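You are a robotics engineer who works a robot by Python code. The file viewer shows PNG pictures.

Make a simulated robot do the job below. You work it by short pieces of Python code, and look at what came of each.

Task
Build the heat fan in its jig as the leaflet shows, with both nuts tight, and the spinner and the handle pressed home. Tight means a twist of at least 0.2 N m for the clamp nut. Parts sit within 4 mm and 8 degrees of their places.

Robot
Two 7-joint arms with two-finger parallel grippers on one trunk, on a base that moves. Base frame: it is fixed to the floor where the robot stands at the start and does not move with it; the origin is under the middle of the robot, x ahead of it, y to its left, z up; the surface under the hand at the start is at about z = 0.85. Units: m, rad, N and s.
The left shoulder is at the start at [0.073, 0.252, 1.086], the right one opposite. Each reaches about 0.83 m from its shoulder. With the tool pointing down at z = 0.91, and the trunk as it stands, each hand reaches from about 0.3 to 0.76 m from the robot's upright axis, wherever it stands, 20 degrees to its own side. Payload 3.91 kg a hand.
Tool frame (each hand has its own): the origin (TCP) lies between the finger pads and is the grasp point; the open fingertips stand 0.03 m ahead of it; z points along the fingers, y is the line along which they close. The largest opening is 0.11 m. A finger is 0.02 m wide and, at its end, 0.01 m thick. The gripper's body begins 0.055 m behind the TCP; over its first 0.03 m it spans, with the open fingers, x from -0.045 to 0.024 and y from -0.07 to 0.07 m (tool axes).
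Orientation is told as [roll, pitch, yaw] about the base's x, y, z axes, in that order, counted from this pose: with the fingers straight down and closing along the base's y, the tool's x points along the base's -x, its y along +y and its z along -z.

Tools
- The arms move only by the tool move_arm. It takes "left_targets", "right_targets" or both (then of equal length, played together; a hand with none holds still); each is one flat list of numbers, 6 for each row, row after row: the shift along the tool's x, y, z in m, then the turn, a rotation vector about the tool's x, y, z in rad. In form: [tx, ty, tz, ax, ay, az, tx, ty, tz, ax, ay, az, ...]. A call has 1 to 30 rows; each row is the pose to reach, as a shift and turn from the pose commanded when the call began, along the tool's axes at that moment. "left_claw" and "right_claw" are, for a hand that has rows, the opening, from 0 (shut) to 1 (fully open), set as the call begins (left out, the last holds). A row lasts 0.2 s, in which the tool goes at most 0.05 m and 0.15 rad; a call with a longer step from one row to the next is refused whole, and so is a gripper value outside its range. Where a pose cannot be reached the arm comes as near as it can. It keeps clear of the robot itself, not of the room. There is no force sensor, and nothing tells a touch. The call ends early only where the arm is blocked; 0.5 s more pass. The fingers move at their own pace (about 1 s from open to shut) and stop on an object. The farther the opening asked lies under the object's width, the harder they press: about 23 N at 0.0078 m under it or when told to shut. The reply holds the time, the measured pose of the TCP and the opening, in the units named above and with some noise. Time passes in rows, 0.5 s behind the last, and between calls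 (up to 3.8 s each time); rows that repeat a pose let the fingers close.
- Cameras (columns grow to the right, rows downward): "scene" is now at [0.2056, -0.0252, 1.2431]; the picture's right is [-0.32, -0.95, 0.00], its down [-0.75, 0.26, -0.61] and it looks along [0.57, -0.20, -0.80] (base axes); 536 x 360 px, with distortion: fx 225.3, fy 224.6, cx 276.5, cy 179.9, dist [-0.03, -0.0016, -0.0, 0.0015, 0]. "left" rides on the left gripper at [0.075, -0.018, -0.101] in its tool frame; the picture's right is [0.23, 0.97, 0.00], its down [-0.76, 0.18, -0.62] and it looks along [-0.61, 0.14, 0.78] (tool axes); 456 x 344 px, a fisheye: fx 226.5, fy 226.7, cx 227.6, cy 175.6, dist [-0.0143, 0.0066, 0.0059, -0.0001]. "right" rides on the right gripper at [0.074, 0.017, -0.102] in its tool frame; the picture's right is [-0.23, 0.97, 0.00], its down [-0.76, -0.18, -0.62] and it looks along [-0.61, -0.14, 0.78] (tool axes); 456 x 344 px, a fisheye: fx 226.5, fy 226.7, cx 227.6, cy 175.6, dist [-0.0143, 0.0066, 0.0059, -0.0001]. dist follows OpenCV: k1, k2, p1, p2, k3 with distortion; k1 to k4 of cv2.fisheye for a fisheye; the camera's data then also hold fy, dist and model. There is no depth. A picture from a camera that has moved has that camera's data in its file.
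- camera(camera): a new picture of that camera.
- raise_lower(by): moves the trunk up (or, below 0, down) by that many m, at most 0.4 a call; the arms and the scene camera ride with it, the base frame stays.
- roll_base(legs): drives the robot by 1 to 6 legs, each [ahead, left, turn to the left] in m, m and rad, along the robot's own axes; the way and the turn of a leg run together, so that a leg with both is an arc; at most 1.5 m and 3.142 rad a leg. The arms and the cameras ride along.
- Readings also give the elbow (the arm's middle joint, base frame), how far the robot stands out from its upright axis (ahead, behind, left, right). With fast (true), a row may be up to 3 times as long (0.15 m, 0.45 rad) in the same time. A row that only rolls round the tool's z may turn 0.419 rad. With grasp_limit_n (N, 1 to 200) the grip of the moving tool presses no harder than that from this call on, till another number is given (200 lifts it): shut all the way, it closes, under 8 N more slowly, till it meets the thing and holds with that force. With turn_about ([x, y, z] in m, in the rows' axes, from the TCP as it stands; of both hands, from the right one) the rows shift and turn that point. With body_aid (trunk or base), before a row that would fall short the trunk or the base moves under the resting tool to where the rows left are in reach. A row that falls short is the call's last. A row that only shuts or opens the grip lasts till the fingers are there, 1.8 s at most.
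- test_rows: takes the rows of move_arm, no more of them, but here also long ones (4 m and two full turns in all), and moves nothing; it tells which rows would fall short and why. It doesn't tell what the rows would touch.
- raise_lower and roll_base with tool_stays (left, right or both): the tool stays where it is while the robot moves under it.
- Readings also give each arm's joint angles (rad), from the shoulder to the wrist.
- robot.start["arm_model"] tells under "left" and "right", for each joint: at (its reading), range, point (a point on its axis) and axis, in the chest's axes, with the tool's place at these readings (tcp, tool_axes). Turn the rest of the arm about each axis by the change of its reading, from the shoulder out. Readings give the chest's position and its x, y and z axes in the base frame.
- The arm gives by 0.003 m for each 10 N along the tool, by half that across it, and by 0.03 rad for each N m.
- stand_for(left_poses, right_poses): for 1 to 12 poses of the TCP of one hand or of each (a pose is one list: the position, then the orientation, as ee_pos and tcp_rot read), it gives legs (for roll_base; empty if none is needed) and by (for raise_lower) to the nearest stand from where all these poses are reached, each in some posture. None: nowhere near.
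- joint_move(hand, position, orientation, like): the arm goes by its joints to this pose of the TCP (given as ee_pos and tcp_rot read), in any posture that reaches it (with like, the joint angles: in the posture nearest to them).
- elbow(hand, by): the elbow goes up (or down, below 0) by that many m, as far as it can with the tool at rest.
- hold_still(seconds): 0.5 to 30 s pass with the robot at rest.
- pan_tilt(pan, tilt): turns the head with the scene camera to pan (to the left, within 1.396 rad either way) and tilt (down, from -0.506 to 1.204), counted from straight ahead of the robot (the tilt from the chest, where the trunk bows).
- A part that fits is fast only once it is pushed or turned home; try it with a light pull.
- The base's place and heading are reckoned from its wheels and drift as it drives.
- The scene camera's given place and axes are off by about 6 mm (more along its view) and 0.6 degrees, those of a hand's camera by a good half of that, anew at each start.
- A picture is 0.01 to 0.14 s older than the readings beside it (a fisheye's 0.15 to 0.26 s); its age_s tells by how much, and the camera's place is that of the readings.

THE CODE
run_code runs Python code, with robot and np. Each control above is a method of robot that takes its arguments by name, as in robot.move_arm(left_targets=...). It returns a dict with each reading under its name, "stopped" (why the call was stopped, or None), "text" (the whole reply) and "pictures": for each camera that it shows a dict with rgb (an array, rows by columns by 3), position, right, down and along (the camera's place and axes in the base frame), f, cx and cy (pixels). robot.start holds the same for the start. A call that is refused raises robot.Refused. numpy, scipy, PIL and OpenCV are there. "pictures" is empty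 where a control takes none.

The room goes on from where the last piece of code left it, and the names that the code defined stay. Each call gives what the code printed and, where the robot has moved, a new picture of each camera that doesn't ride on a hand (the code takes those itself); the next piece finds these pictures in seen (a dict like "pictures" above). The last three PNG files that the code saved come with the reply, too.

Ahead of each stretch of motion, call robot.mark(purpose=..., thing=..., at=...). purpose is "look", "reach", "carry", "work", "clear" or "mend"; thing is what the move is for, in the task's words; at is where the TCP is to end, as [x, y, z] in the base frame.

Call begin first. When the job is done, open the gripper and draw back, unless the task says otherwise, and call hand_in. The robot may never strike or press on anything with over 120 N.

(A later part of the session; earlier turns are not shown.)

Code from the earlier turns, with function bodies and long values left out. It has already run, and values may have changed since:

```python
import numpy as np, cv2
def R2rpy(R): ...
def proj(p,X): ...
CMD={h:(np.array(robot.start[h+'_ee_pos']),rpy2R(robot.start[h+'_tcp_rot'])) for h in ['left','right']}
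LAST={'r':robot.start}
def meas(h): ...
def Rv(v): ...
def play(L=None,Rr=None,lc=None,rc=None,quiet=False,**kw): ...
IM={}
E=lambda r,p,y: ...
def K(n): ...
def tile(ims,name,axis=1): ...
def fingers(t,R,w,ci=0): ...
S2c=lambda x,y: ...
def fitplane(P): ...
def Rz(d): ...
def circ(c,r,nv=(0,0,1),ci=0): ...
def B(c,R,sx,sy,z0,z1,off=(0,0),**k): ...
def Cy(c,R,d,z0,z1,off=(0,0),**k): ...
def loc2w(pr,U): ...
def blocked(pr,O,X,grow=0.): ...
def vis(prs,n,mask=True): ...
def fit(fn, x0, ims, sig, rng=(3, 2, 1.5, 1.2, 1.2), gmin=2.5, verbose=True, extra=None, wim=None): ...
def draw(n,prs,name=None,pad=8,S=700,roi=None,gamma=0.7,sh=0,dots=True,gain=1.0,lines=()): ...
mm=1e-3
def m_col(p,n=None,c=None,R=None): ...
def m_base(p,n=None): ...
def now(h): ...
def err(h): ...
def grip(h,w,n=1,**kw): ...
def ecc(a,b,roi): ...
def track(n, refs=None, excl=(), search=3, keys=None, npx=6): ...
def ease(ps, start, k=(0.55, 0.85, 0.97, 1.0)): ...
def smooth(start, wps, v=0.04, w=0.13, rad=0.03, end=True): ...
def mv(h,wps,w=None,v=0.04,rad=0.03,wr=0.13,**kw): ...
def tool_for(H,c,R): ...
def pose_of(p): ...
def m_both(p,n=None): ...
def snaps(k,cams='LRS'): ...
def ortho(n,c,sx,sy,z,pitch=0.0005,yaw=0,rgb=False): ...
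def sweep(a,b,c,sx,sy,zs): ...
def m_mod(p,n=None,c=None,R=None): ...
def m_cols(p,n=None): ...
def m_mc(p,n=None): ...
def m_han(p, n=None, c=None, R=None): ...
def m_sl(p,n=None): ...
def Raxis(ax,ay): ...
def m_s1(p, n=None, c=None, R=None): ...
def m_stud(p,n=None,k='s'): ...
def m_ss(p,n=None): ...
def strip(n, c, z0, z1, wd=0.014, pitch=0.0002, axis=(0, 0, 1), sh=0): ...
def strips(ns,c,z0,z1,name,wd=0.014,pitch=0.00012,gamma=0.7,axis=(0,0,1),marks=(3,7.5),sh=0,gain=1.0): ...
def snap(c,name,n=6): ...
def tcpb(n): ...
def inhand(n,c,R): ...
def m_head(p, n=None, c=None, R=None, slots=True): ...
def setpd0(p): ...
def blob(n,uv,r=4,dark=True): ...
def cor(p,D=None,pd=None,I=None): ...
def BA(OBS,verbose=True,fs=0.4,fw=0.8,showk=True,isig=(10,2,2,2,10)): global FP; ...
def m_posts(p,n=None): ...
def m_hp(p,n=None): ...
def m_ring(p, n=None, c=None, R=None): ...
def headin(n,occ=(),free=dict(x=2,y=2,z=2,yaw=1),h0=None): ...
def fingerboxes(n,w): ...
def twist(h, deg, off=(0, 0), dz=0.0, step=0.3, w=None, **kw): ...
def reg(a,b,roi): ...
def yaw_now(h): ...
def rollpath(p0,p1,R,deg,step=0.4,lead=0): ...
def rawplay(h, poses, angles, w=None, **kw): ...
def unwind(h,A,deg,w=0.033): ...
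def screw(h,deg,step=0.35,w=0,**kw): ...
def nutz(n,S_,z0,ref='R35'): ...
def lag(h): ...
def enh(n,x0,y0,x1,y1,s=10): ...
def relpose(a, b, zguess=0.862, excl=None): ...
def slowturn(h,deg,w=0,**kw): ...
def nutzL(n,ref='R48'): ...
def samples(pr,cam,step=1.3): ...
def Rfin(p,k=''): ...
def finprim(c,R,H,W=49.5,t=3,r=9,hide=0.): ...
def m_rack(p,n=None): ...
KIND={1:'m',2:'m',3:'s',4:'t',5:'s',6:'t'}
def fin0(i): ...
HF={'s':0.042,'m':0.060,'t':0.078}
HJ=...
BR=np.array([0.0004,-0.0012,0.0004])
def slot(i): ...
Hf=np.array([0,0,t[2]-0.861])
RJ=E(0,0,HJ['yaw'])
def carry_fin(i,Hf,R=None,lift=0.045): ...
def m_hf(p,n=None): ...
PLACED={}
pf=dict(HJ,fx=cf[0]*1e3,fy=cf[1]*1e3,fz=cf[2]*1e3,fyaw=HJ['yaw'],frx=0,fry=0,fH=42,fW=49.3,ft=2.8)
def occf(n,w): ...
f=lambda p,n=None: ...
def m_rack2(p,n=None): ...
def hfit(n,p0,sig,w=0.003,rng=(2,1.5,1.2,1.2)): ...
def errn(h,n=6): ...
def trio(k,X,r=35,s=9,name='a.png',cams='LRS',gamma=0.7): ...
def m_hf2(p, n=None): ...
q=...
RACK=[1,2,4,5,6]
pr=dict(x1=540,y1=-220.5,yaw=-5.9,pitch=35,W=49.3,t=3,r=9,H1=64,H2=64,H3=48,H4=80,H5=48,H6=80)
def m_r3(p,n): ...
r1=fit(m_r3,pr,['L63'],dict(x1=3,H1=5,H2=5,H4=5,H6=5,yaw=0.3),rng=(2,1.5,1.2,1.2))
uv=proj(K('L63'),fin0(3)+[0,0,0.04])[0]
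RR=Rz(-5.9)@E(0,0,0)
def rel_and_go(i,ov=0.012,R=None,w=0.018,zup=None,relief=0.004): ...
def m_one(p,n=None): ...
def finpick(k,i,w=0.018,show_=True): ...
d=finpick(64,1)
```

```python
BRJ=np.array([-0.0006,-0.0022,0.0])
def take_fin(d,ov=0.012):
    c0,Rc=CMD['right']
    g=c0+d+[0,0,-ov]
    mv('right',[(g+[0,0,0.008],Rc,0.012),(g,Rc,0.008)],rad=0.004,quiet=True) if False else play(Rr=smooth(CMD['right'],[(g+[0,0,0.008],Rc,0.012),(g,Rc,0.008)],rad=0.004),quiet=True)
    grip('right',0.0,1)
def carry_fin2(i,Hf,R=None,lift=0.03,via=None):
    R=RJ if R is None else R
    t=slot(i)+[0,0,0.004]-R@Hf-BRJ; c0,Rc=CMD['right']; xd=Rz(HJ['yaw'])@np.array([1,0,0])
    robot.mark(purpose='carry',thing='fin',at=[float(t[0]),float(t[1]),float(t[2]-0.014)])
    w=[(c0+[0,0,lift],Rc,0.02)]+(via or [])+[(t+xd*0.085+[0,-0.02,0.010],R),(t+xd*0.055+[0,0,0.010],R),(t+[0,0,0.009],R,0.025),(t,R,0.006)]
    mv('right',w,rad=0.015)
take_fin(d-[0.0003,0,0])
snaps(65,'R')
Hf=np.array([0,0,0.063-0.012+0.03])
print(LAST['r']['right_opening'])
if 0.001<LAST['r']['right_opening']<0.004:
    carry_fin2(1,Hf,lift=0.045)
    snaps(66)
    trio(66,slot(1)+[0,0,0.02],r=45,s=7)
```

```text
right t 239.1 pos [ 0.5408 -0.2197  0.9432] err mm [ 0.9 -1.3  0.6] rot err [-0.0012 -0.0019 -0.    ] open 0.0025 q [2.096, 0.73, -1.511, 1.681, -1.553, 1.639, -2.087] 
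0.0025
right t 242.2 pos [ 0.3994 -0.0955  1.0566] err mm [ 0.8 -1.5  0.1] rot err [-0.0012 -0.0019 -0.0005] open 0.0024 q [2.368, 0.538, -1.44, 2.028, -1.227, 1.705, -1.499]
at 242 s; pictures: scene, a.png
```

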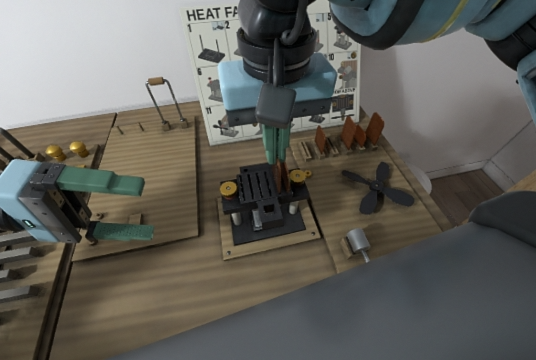

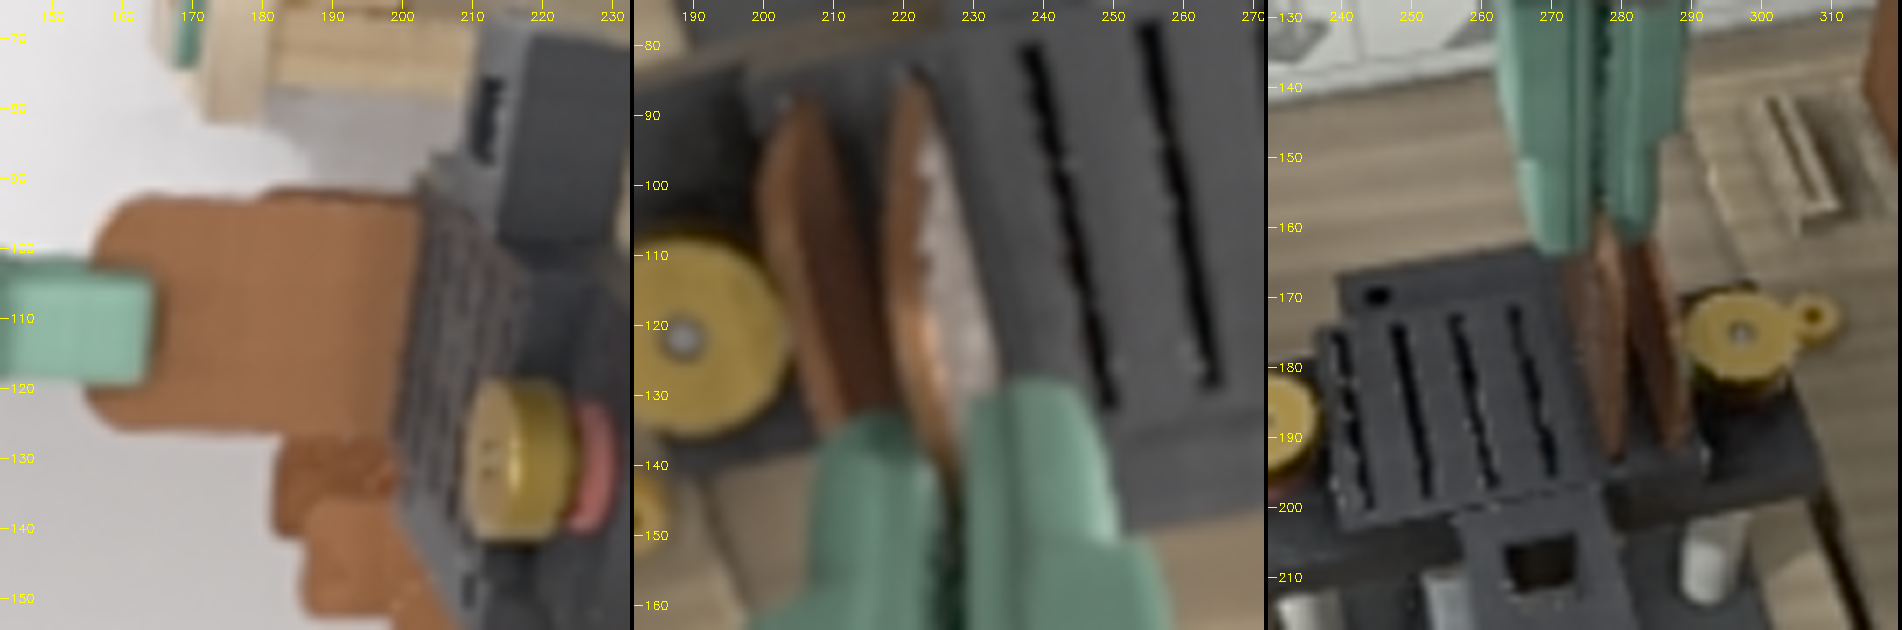

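```python
def finoff(k,i,kind,z=4,w=0.003,show_=True,extra=()):
    c=slot(i)*1e3; q0=dict(pf); q0.update(fx=c[0],fy=c[1],fz=c[2]+z,fH=HF[kind]*1e3,fW=49.3,ft=3,fyaw=HJ['yaw'])
    out={}; ims=[]
    fn=(lambda p,n:m_hf(p,n)+occf('R%d'%k,w))
    def off(q): return Rz(q['yaw']).T@(np.array([q['fx'],q['fy'],q['fz']])-(np.array([q['x'],q['y'],q['z']+q['bh']])+Rz(q['yaw'])@np.array([0,(i-2.5)*14,0])))
    qL=fit(fn,q0,['L%d'%k],dict(x=2,z=2,fx=2,fz=2,fry=2,fH=2),rng=(3,2,1.5,1.2,1.2)); o=off(qL); print('L',np.round(o,2))
    q0.update(fx=c[0]+o[0],fz=c[2]+o[2],fry=qL['fry'],fH=qL['fH'])
    qR=fit(fn,q0,['R%d'%k],dict(x=2,y=2,fy=2,fx=1.0,fyaw=2,yaw=1),rng=(2,1.5,1.2,1.2)); print('R',np.round(off(qR),2),'dyaw',qR['fyaw']-qR['yaw'])
    qS=fit(fn,q0,['S%d'%k],dict(x=2,y=2,fy=2,fx=1.0,fyaw=2),rng=(2,1.5,1.2,1.2)); print('S',np.round(off(qS),2),'dyaw',qS['fyaw']-qS['yaw'])
    if show_:
        for cam,q,r in (('L',qL,36),('R',qR,36),('S',qS,26)):
            n=cam+str(k); uv=proj(K(n),slot(i)+[0,0,0.015 if cam!='L' else 0.03])[0]
            ims.append(draw(n,fn(q,n),None,S=640,roi=(uv[0]-r,uv[1]-r,uv[0]+r,uv[1]+r)))
        tile(ims,'a.png')
    return o,off(qR),off(qS)
o=finoff(66,1,'m')
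```

```text
x=399.63(0.09) z=946.76(0.07) fx=397.33(0.25) fz=974.68(0.19) fry=-0.02(0.39) fH=63.62(0.44) | n 776 med 0.34
L [0.05 0.01 3.62]
x=400.66(0.04) y=-74.72(0.03) yaw=-6.34(0.05) fx=397.47(0.42) fy=-95.94(0.10) fyaw=-6.68(0.38) | n 1142 med 0.33
R [-0.82 -0.44  3.62] dyaw -0.3447167940485949
x=399.83(0.10) y=-75.40(0.06) fx=397.76(0.88) fy=-96.05(0.31) fyaw=-6.76(0.74) | n 685 med 0.17
S [0.27 0.25 3.62] dyaw -0.3121705012581595
at 242 s; pictures: a.png
```

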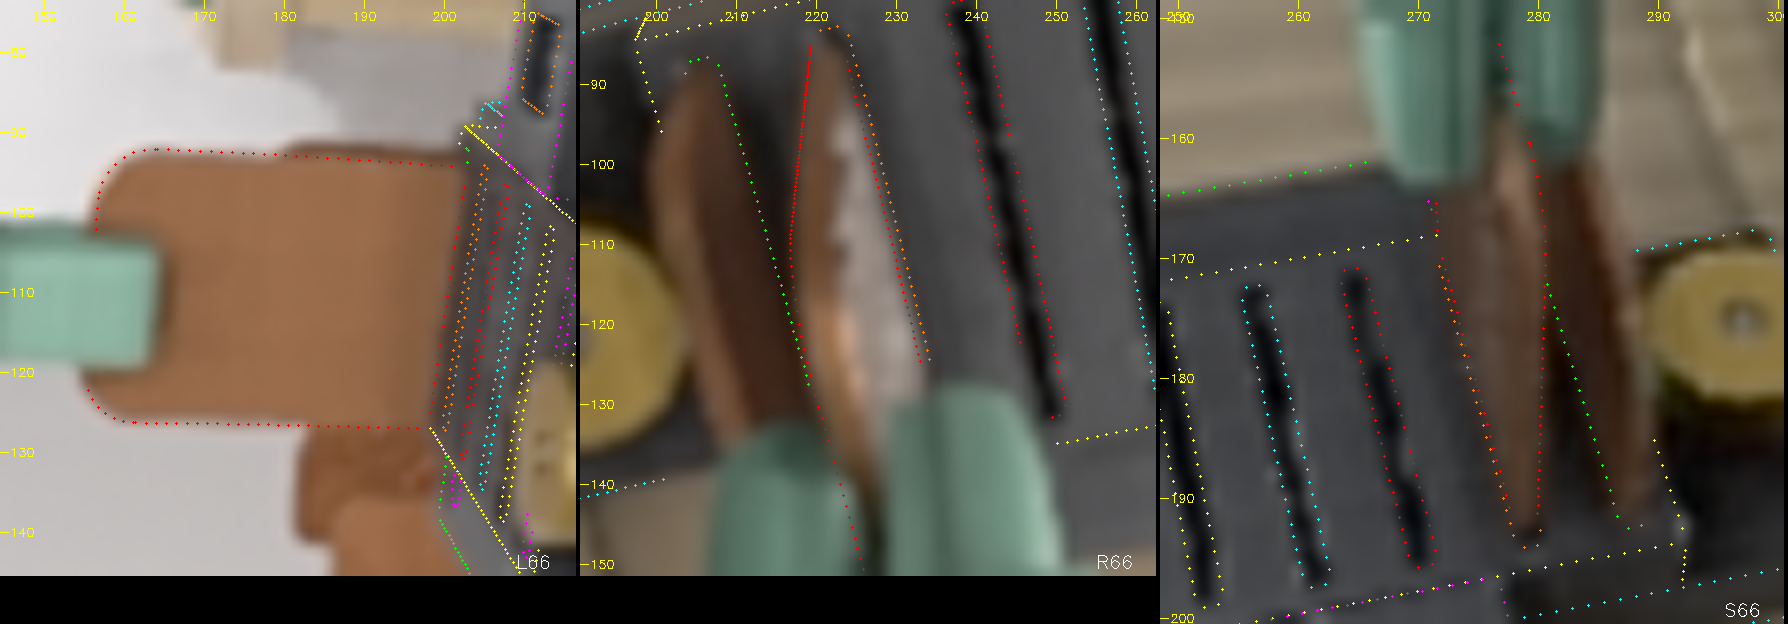

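```python
def insert_fin(dx,dy,z,depth=10,press=3):
    c0,Rc=CMD['right']; d=Rz(HJ['yaw'])@np.array([dx,dy,0])*mm
    mv('right',[(c0+d+[0,0,-0.002],Rc,0.003),(c0+d+[0,0,-(z+4.5)*mm],Rc,0.004)],rad=0.001)
    ez=((meas('right')[0][2]+now('right')[0][2])/2-CMD['right'][0][2])*1e3; print('z err',ez)
    if ez<2.0:
        mv('right',[(c0+d+[0,0,-(z+depth+press)*mm],Rc,0.005)])
        ez=((meas('right')[0][2]+now('right')[0][2])/2-CMD['right'][0][2])*1e3; print('z err',ez)
        return True
    return False
def findepth(k,i,kind,H=None):
    c=slot(i)*1e3; q0=dict(pf); q0.update(fx=c[0],fy=c[1],fz=c[2]-10,fH=H or HF[kind]*1e3,fW=49.3,ft=3,fyaw=HJ['yaw'])
    fn=(lambda p,n:m_hf(p,n)+occf('R%d'%k,0.003))
    q=fit(fn,q0,['L%d'%k],dict(x=2,z=2,fx=2,fz=4,fry=2),rng=(4,3,2,1.5,1.2,1.2)); print('depth',q['z']+q['bh']-q['fz'])
ok=insert_fin(0,0.2,3.6)
snaps(67); findepth(67,1,'m',63.6)
trio(67,slot(1)+[0,0,0.02],r=45,s=7);
```

```text
right t 243.1 pos [ 0.3993 -0.0948  1.0497] err mm [ 0.7 -1.   1.3] rot err [-0.0002 -0.002  -0.0005] open 0.0024 q [2.353, 0.541, -1.447, 2.039, -1.244, 1.695, -1.496] 
z err 0.32013737082103866
right t 243.8 pos [ 0.3993 -0.0958  1.0438] err mm [ 0.7 -2.   3.9] rot err [-0.0002 -0.002  -0.0005] open 0.0024 q [2.342, 0.541, -1.45, 2.042, -1.257, 1.689, -1.494] 
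z err 3.8155256792800074
x=399.08(0.09) z=947.23(0.07) fx=397.09(0.44) fz=961.81(0.40) fry=0.11(0.66) | n 727 med 0.34
depth 9.717728084903683
at 244 s; pictures: scene, a.png
```

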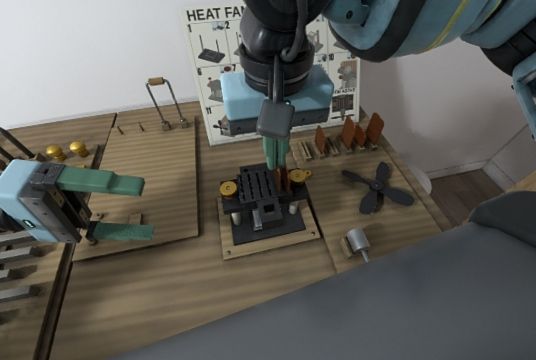

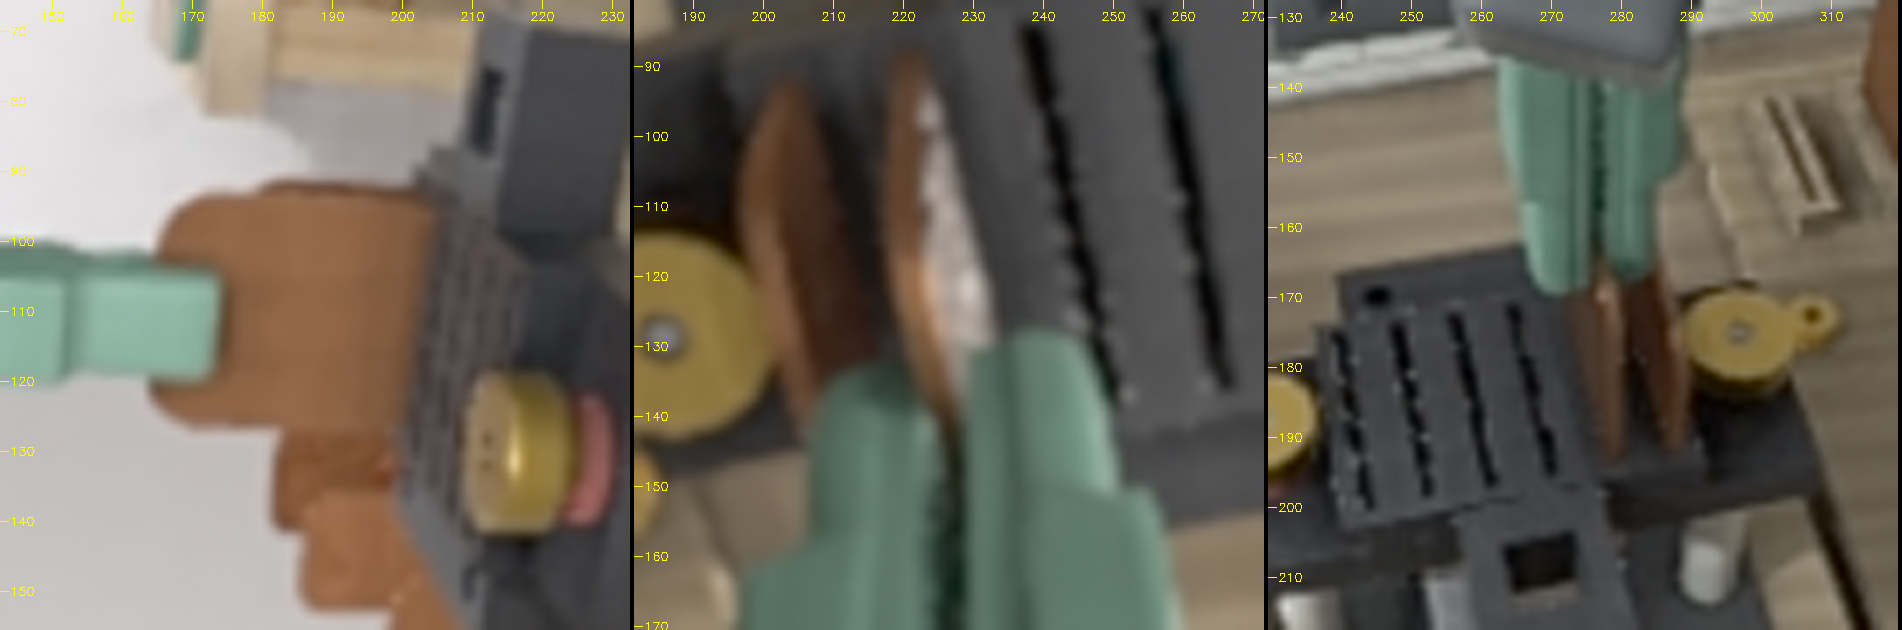

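```python
PLACED[1]='m'; HF['m']=0.0635; HF['t']=0.0785
g=rel_and_go(4,relief=0.003,zup=CMD['right'][0][2]+0.030)
snaps(68)
d=finpick(68,4)
```

```text
right t 247.5 pos [ 0.529  -0.3237  0.9762] err mm [ 0.  -0.4 -0.9] rot err [-0.0027  0.0033 -0.001 ] open 0.0181 q [2.142, 0.956, -1.477, 1.693, -1.52, 1.714, -2.295] 
x=528.26(0.53) y=-324.79(0.32) yaw=-5.42(0.30) rx=-0.21(0.22) | n 114 med 0.26
fin top - fingertip centre (mm) [-0.02  0.06 -7.13] tool yaw [-0.2416  0.1342 -5.9742]
at 248 s; pictures: scene, a.png
```

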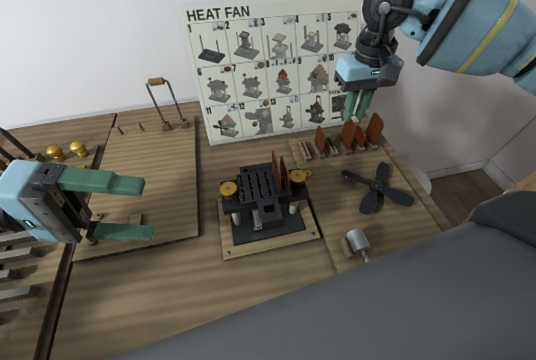

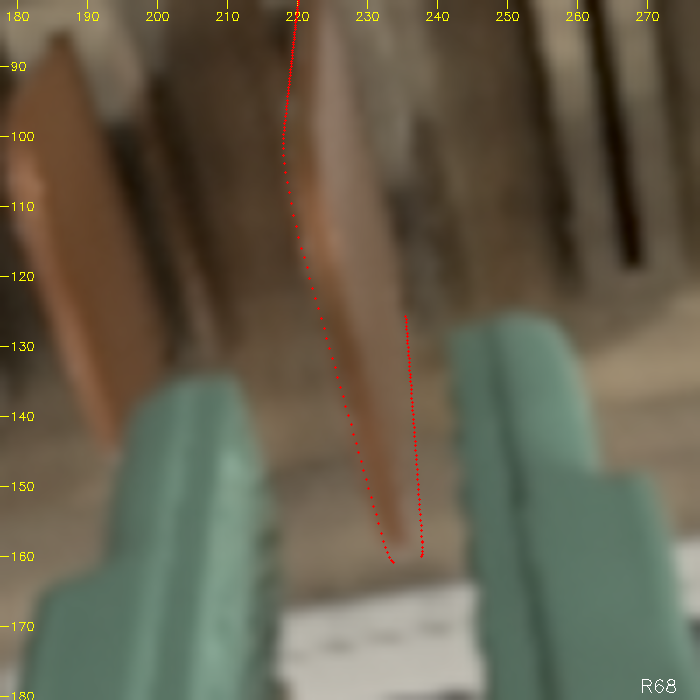

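```python
take_fin(d)
Hf=np.array([0,0,0.0785-0.012+0.03])
if 0.001<LAST['r']['right_opening']<0.004:
    carry_fin2(2,Hf,lift=0.07)
    snaps(69)
    o=finoff(69,2,'t')
```

```text
right t 249.1 pos [ 0.5283 -0.3234  0.9591] err mm [-0.6 -0.2  1.1] rot err [-0.0027  0.0033 -0.001 ] open 0.0024 q [2.108, 0.962, -1.485, 1.7, -1.543, 1.679, -2.295] 
right t 252.6 pos [ 0.4014 -0.0819  1.0708] err mm [ 1.3 -1.8 -1.2] rot err [ 0.002  -0.0002 -0.0015] open 0.0024 q [2.368, 0.489, -1.412, 1.977, -1.215, 1.731, -1.491] 
x=399.68(0.09) z=947.05(0.07) fx=398.22(0.24) fz=976.87(0.21) fry=-0.03(0.29) fH=80.26(0.44) | n 761 med 0.34
L [-0.67 -0.08  5.52]
x=400.89(0.06) y=-75.32(0.04) yaw=-6.40(0.06) fx=397.68(0.46) fy=-81.27(0.12) fyaw=-7.45(0.36) | n 946 med 0.36
R [-2.52  0.73  5.52] dyaw -1.0518382214130257
x=399.74(0.10) y=-75.42(0.06) fx=398.33(0.88) fy=-81.89(0.24) fyaw=-6.68(0.37) | n 660 med 0.16
S [-0.68  0.41  5.52] dyaw -0.23467404493314437
at 253 s; pictures: scene, a.png
```

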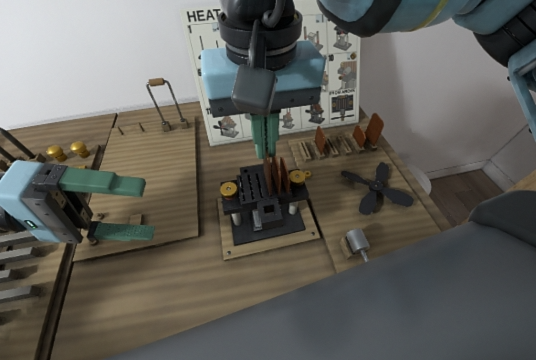

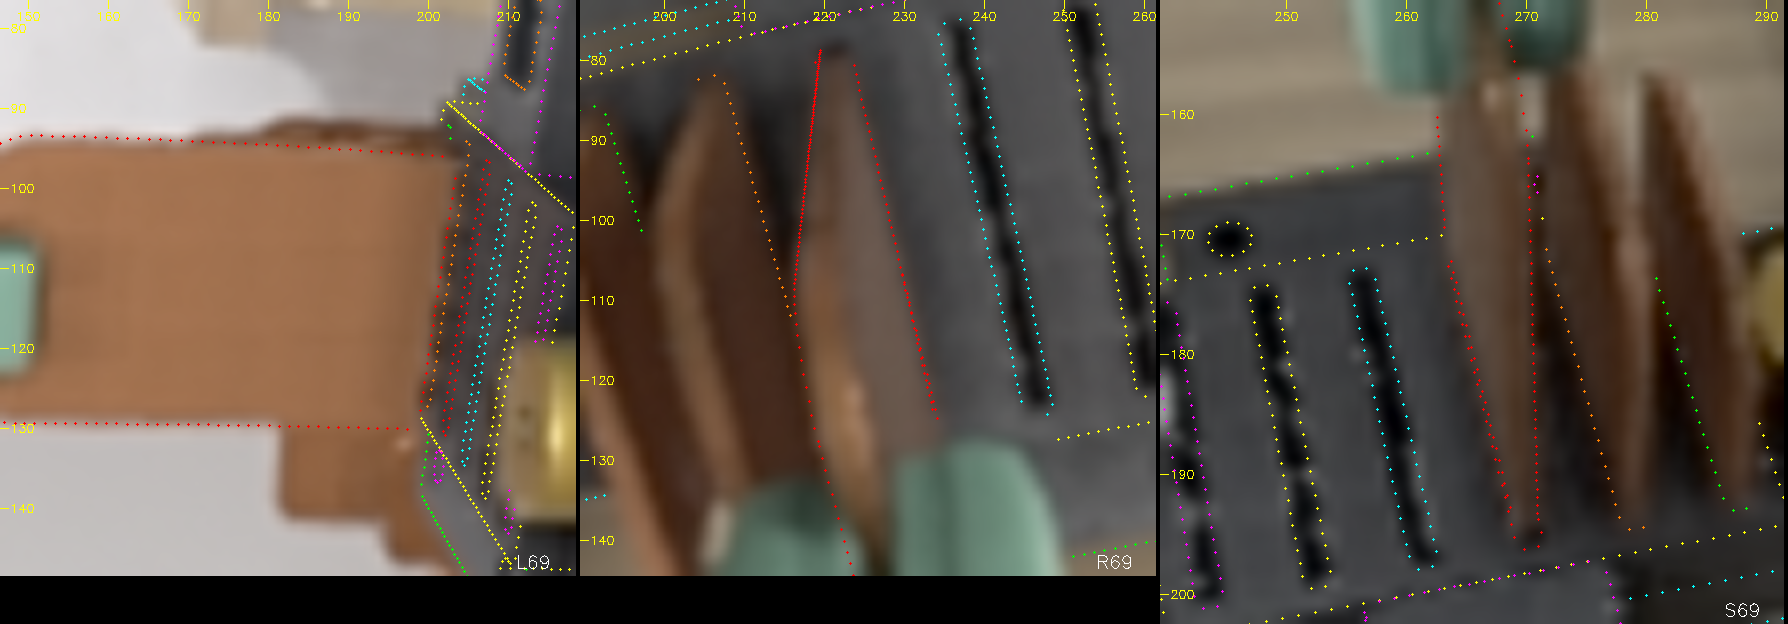

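```python
HF['t']=0.080; HF['m']=0.064
ok=insert_fin(0.6,-0.4,5.3)
snaps(70); findepth(70,2,'t',80.2)
trio(70,slot(2)+[0,0,0.03],r=45,s=7);
```

```text
right t 253.6 pos [ 0.4018 -0.0824  1.0599] err mm [ 1.1 -1.9 -2.3] rot err [ 0.002  -0.0002 -0.0015] open 0.0024 q [2.351, 0.494, -1.421, 1.991, -1.234, 1.719, -1.487] 
z err -1.5961653026210776
right t 254.2 pos [ 0.4015 -0.081   1.0598] err mm [ 0.8 -0.5  6.1] rot err [ 0.0037 -0.0024 -0.0015] open 0.0024 q [2.346, 0.494, -1.421, 1.993, -1.241, 1.716, -1.485] 
z err 5.942990191300623
x=399.75(0.09) z=946.39(0.07) fx=398.96(0.33) fz=960.35(0.37) fry=-0.25(0.39) | n 687 med 0.3
depth 10.336176191640789
at 254 s; pictures: scene, a.png
```

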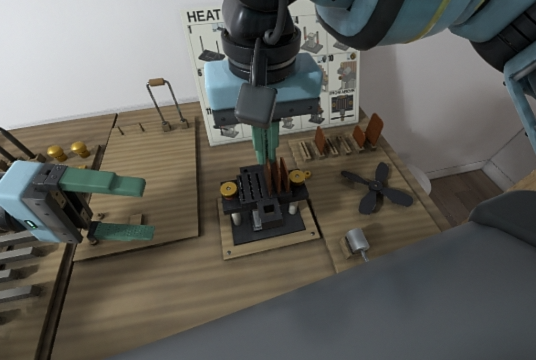

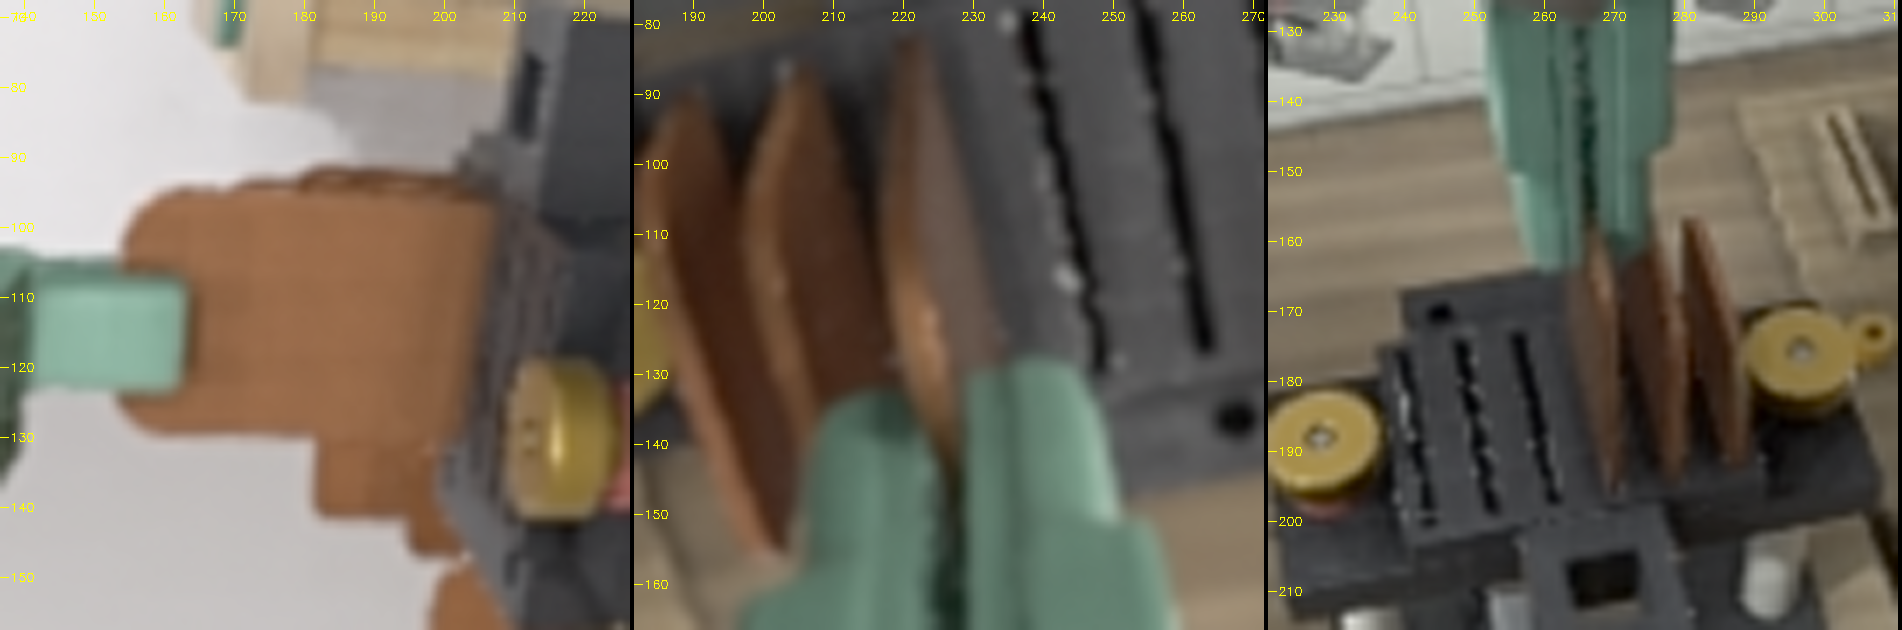

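```python
PLACED[2]='t'
def rel_and_go(i,ov=0.012,R=None,w=0.018,zup=None,relief=0.004,zvia=None):
    R=RR if R is None else R
    c0,Rc=CMD['right']
    robot.mark(purpose='clear',thing='fin',at=[float(c0[0]),float(c0[1]),float(c0[2]+0.035)])
    play(Rr=[(c0+[0,0,relief*f],Rc) for f in (0.6,1,1)],rc=w/0.11,quiet=True)
    g=fin0(i)+[0,0,HF[KIND[i]]-ov+0.030]-BR
    robot.mark(purpose='reach',thing='fin',at=[float(v) for v in g])
    zt=zup if zup else c0[2]+0.042
    mv('right',[([c0[0],c0[1],zt],Rc,0.025),([c0[0]+0.06,c0[1]-0.03,zt],Rc),([g[0],g[1],zvia or g[2]+ov+0.035],R),(g+[0,0,ov+0.008],R,0.015)],rad=0.02)
    return g
g=rel_and_go(5,relief=0.003,zup=CMD['right'][0][2]+0.032,zvia=0.99)
snaps(71)
d=finpick(71,5)
```

```text
right t 258.4 pos [ 0.5267 -0.36    0.948 ] err mm [ 1.2 -1.9  1.4] rot err [-0.0006  0.0041 -0.002 ] open 0.0186 q [2.169, 1.037, -1.576, 1.691, -1.522, 1.634, -2.381] 
x=524.30(0.58) y=-359.70(0.35) yaw=-5.97(0.30) rx=-0.11(0.37) | n 93 med 0.19
fin top - fingertip centre (mm) [-2.07  1.09 -8.81] tool yaw [-0.1114  0.1256 -6.0029]
at 258 s; pictures: scene, a.png
```

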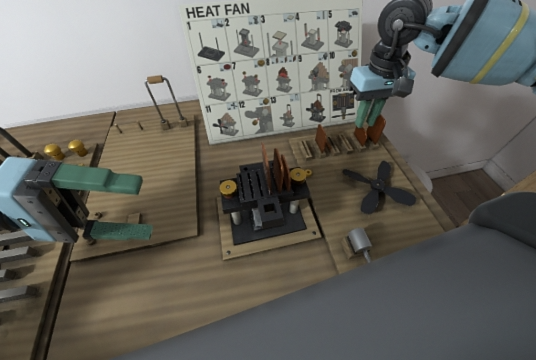

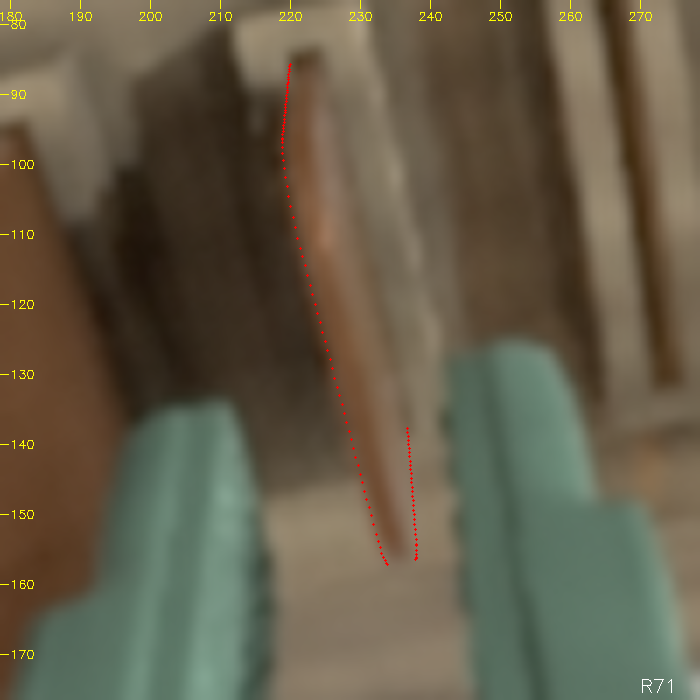

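```python
take_fin(d+[0.0004,0,0])
Hf=np.array([0,0,0.048-0.012+0.03])
if 0.001<LAST['r']['right_opening']<0.004:
    carry_fin2(5,Hf,lift=0.07)
    snaps(72)
    o=finoff(72,5,'s')
```

```text
right t 260.0 pos [ 0.5236 -0.3598  0.9252] err mm [-0.3 -2.8 -0.6] rot err [-0.0004  0.0061 -0.002 ] open 0.0024 q [2.129, 1.044, -1.585, 1.707, -1.546, 1.592, -2.374] 
right t 264.0 pos [ 0.4064 -0.0379  1.0405] err mm [ 1.5  0.4 -1. ] rot err [ 0.0001  0.001  -0.0015] open 0.0024 q [2.363, 0.368, -1.454, 1.915, -1.258, 1.684, -1.449] 
x=399.77(0.09) z=946.75(0.08) fx=405.38(0.21) fz=977.22(0.20) fry=0.36(0.48) fH=48.37(0.38) | n 573 med 0.3
L [1.67 0.19 6.18]
x=400.52(0.05) y=-73.59(0.04) yaw=-6.29(0.06) fx=405.34(0.87) fy=-40.98(0.56) fyaw=-5.95(1.59) | n 710 med 0.23
R [ 1.22 -2.06  6.18] dyaw 0.334321122515135
x=399.74(0.11) y=-75.48(0.07) fx=405.88(0.99) fy=-39.87(0.25) fyaw=-6.17(0.63) | n 582 med 0.19
S [2.11 1.07 6.18] dyaw 0.27361289317843696
at 264 s; pictures: scene, a.png
```

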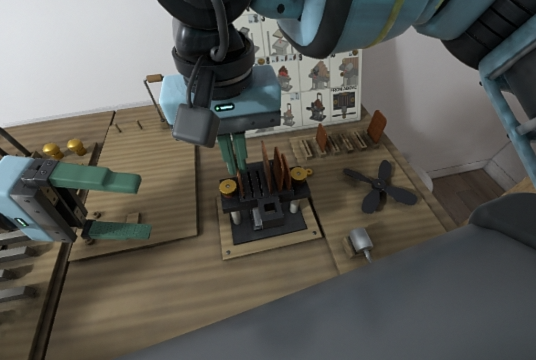

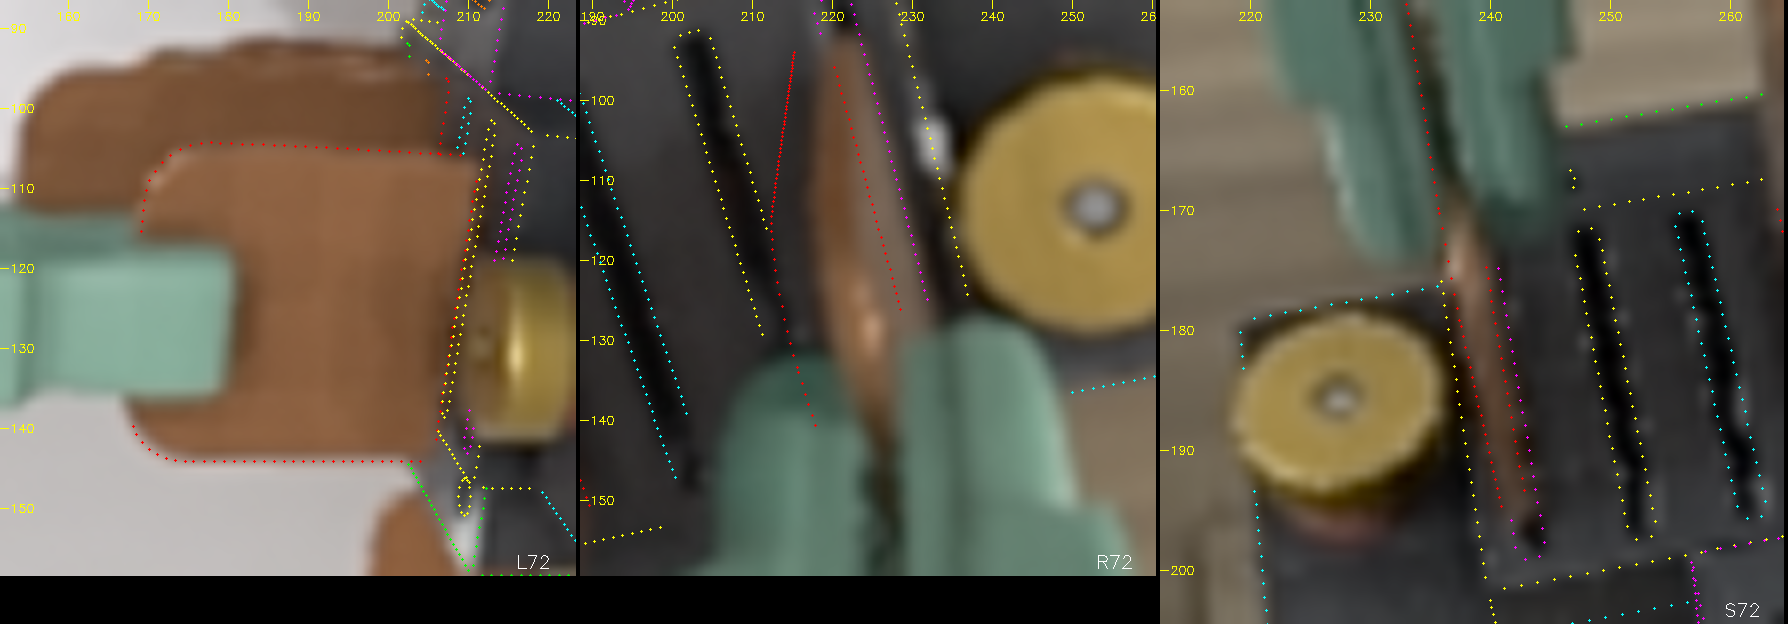

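```python
def finoff(k,i,kind,z=4,w=0.003,show_=True,extra=()):
    c=slot(i)*1e3; q0=dict(pf); q0.update(fx=c[0],fy=c[1],fz=c[2]+z,fH=HF[kind]*1e3,fW=49.3,ft=3,fyaw=HJ['yaw'])
    out={}; ims=[]
    fn=(lambda p,n:m_hf(p,n)+occf('R%d'%k,w))
    def off(q): return Rz(q['yaw']).T@(np.array([q['fx'],q['fy'],q['fz']])-(np.array([q['x'],q['y'],q['z']+q['bh']])+Rz(q['yaw'])@np.array([0,(i-2.5)*14,0])))
    qL=fit(fn,q0,['L%d'%k],dict(x=2,z=2,fx=2,fz=2,fry=2,fH=0.5),rng=(3,2,1.5,1.2,1.2)); o=off(qL); print('L',np.round(o,2))
    q0.update(fx=c[0]+o[0],fz=c[2]+o[2],fry=qL['fry'],fH=qL['fH'])
    q1=dict(q0); t,R=tcpb('R%d'%k); b=t+R@Hf; q1.update(fy=b[1]*1e3,fx=b[0]*1e3)
    qR=fit(fn,q1,['R%d'%k],dict(x=2,y=2,fy=2,fx=1.0,fyaw=2,yaw=1),rng=(2,1.5,1.2,1.2)); print('R',np.round(off(qR),2),'dyaw',qR['fyaw']-qR['yaw'])
    qS=fit(fn,q0,['S%d'%k],dict(x=2,y=2,fy=2,fx=1.0,fyaw=2),rng=(2,1.5,1.2,1.2)); print('S',np.round(off(qS),2),'dyaw',qS['fyaw']-qS['yaw'])
    if show_:
        for cam,q,r in (('L',qL,36),('R',qR,36),('S',qS,26)):
            n=cam+str(k); uv=proj(K(n),slot(i)+[0,0,0.015 if cam!='L' else 0.03])[0]
            ims.append(draw(n,fn(q,n),None,S=640,roi=(uv[0]-r,uv[1]-r,uv[0]+r,uv[1]+r)))
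        tile(ims,'a.png')
    return o,off(qR),off(qS)
o=finoff(72,5,'s')
```

```text
x=399.76(0.09) z=946.77(0.08) fx=405.36(0.21) fz=977.29(0.19) fry=0.39(0.48) fH=48.20(0.31) | n 581 med 0.3
L [1.66 0.19 6.22]
x=400.51(0.05) y=-73.63(0.04) yaw=-6.31(0.06) fx=405.01(0.44) fy=-37.92(0.12) fyaw=-6.23(0.49) | n 748 med 0.21
R [0.54 0.98 6.22] dyaw 0.07448513354652508
x=399.74(0.11) y=-75.48(0.07) fx=405.87(0.99) fy=-39.87(0.25) fyaw=-6.17(0.63) | n 582 med 0.19
S [2.1  1.07 6.22] dyaw 0.2723732951054805
at 264 s; pictures: a.png
```

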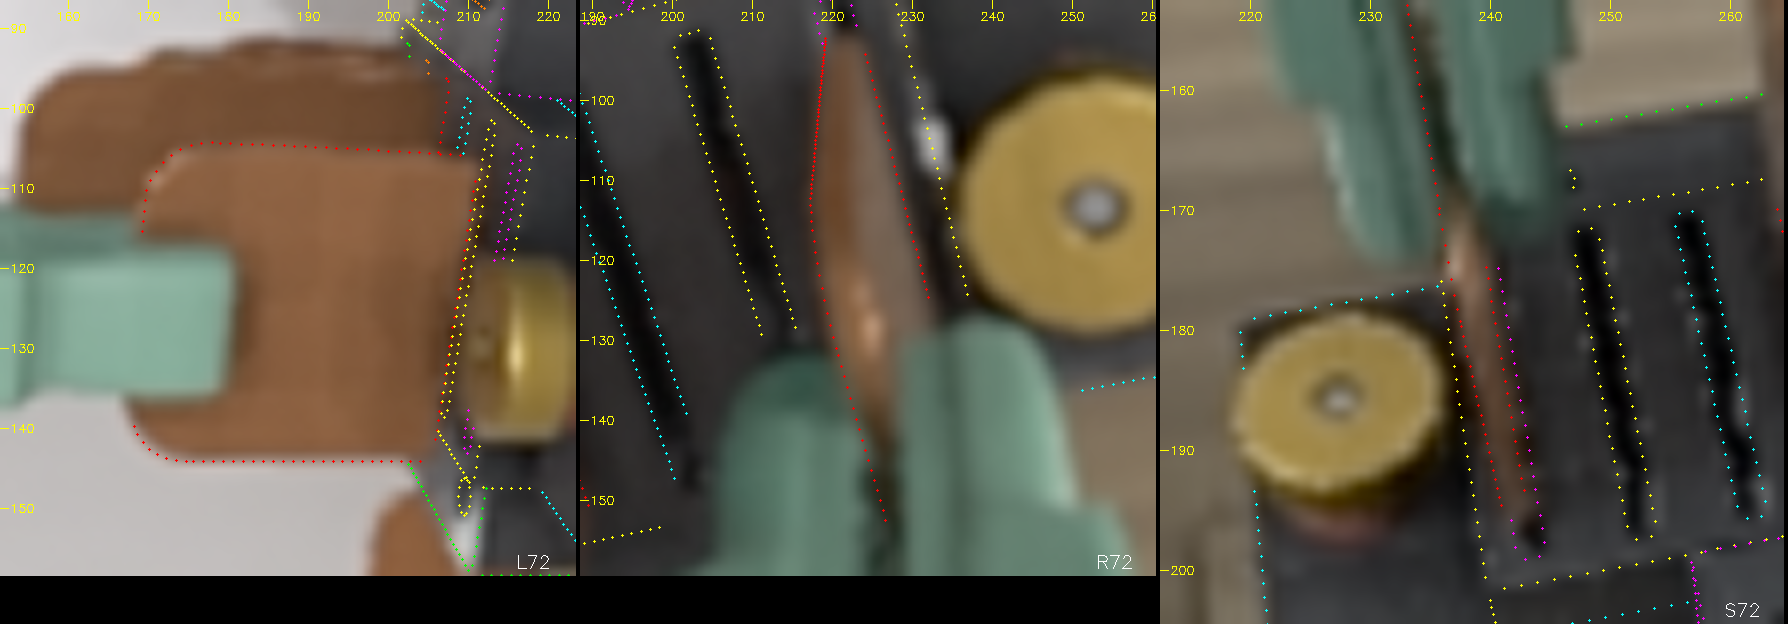

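```python
ok=insert_fin(-1.4,-1.1,5.8)
snaps(73); findepth(73,5,'s',48.2)
trio(73,slot(5)+[0,0,0.02],r=45,s=7);
```

```text
right t 265.0 pos [ 0.4038 -0.0405  1.0374] err mm [ 0.5 -1.2  6.2] rot err [ 0.0009 -0.0011 -0.0035] open 0.0024 q [2.354, 0.375, -1.454, 1.927, -1.265, 1.677, -1.442] 
z err 6.47498168773275
x=399.66(0.10) z=946.63(0.09) fx=402.98(0.22) fz=971.83(0.23) fry=-0.15(0.51) | n 491 med 0.27
depth -0.8968073770093952
at 265 s; pictures: scene, a.png
```

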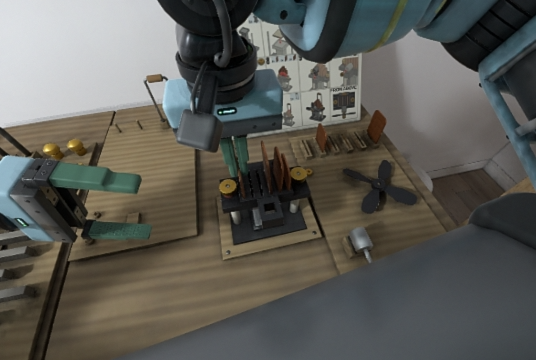

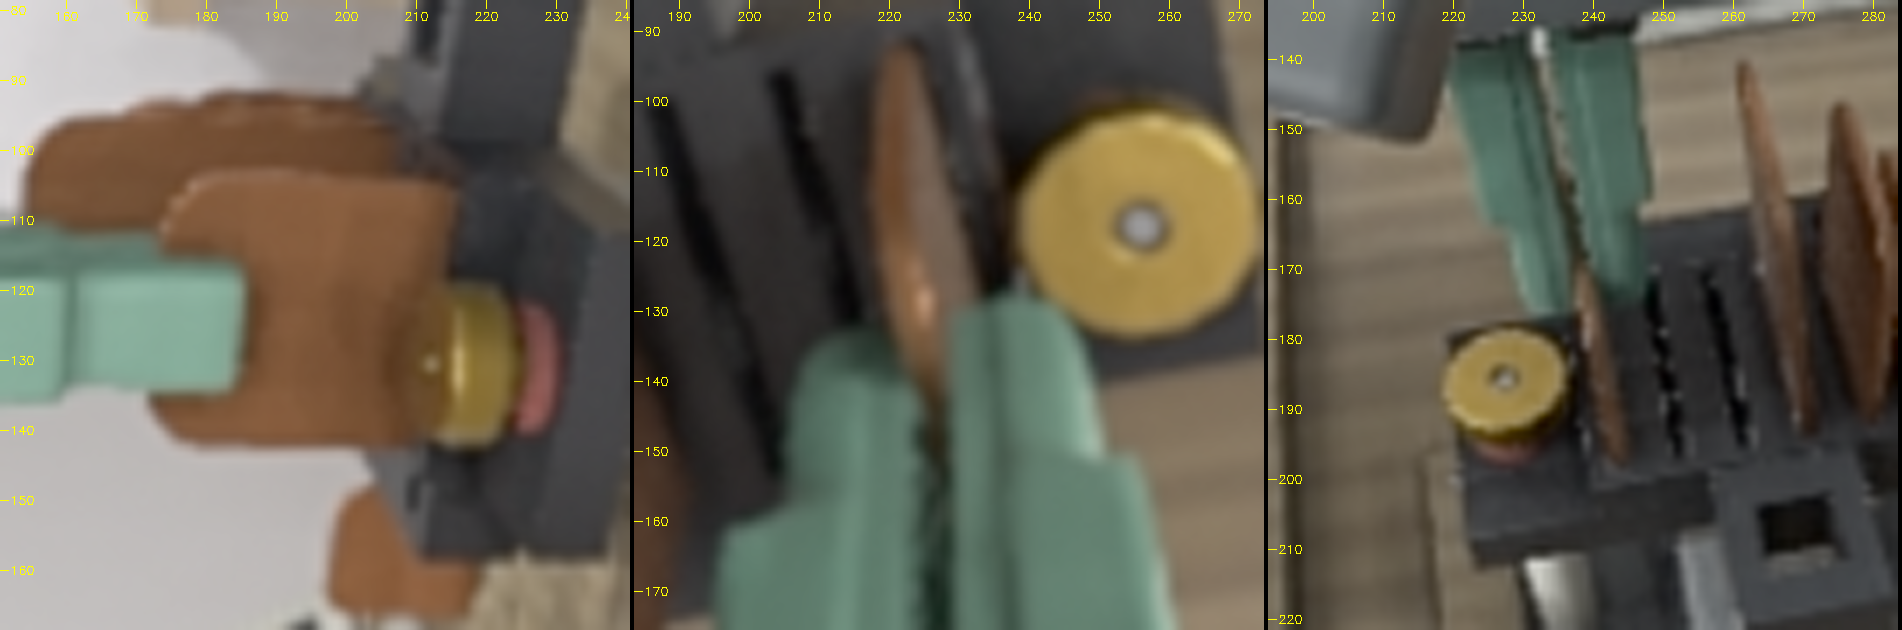

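```python
o=finoff(73,5,'s',z=0.3)
```

```text
x=399.66(0.10) z=946.64(0.09) fx=402.98(0.21) fz=972.06(0.28) fry=-0.13(0.51) fH=48.04(0.34) | n 491 med 0.27
L [-0.6  -0.07  1.13]
x=400.62(0.05) y=-74.82(0.05) yaw=-6.35(0.06) fx=403.41(0.42) fy=-40.66(0.13) fyaw=-6.35(0.49) | n 731 med 0.25
R [-1.01 -0.74  1.13] dyaw -0.005634125107841115
x=399.62(0.11) y=-75.30(0.07) fx=403.48(0.99) fy=-41.56(0.35) fyaw=-7.64(0.87) | n 560 med 0.24
S [ 0.05 -1.04  1.13] dyaw -1.1948562726952456
at 265 s; pictures: a.png
```

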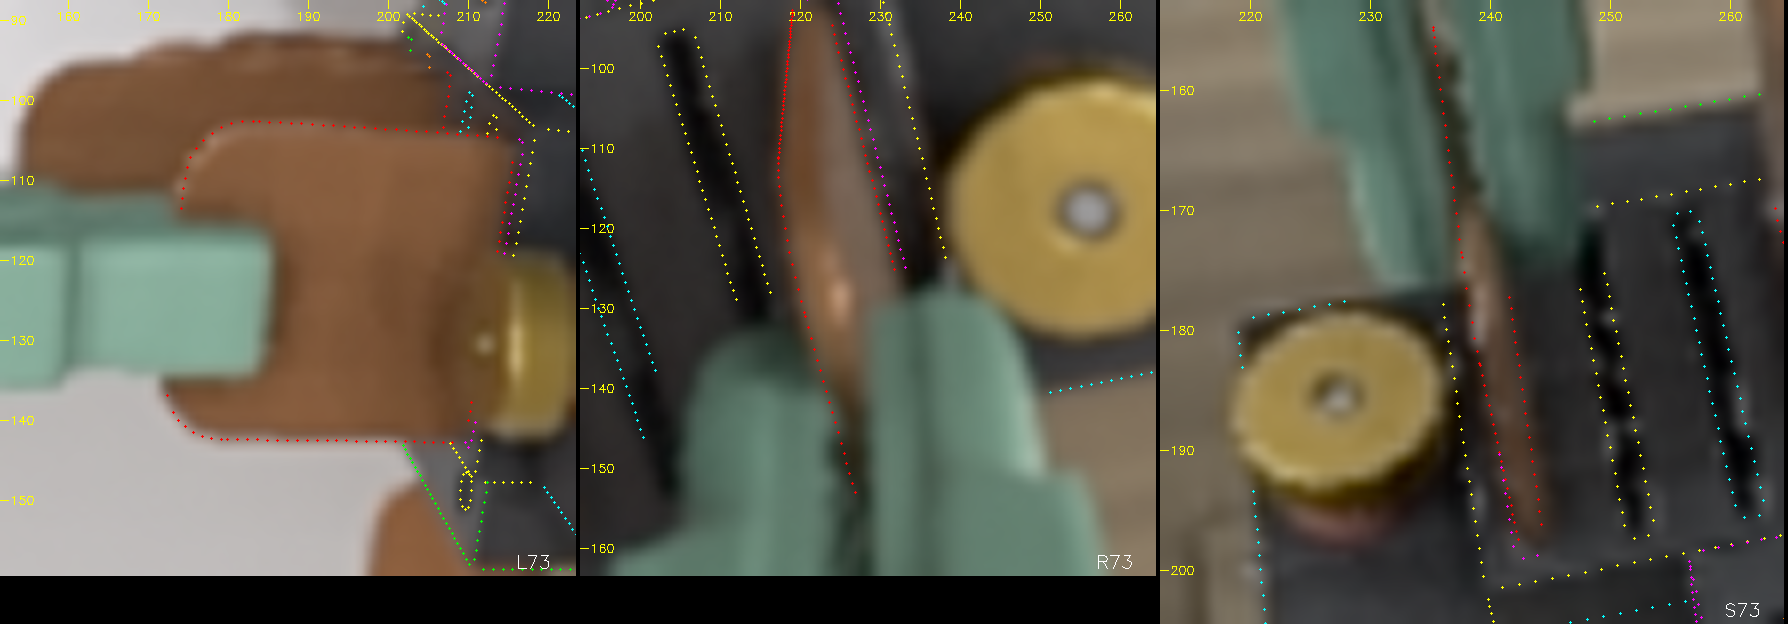

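```python
c0,Rc=CMD['right']; d=Rz(HJ['yaw'])@np.array([0.7,1.0,0])*mm
robot.mark(purpose='mend',thing='short fin',at=[float(c0[0]+d[0]),float(c0[1]+d[1]),float(c0[2]-0.008)])
play(Rr=[(c0+[0,0,0.003],Rc),(c0+d*0.5+[0,0,0.0052],Rc),(c0+d+[0,0,0.0055],Rc),(c0+d+[0,0,0.004],Rc),(c0+d+[0,0,0.002],Rc),(c0+d+[0,0,0.0005],Rc),(c0+d,Rc)])
ez=((meas('right')[0][2]+now('right')[0][2])/2-CMD['right'][0][2])*1e3; print('z err',ez)
if ez<2.5:
    mv('right',[(c0+d+[0,0,-0.008],Rc,0.005)])
snaps(74); findepth(74,5,'s',48.2)
trio(74,slot(5)+[0,0,0.02],r=45,s=7);
```

```text
right t 266.5 pos [ 0.4053 -0.0397  1.0372] err mm [ 1.1 -1.3  6. ] rot err [-0.0019  0.0012 -0.0035] open 0.0024 q [2.34, 0.37, -1.466, 1.925, -1.276, 1.672, -1.443] 
z err 6.047898311211775
x=399.68(0.09) z=946.91(0.09) fx=403.31(0.30) fz=968.04(0.62) fry=-1.00(0.68) | n 467 med 0.27
depth 3.168773461084811
at 267 s; pictures: scene, a.png
```

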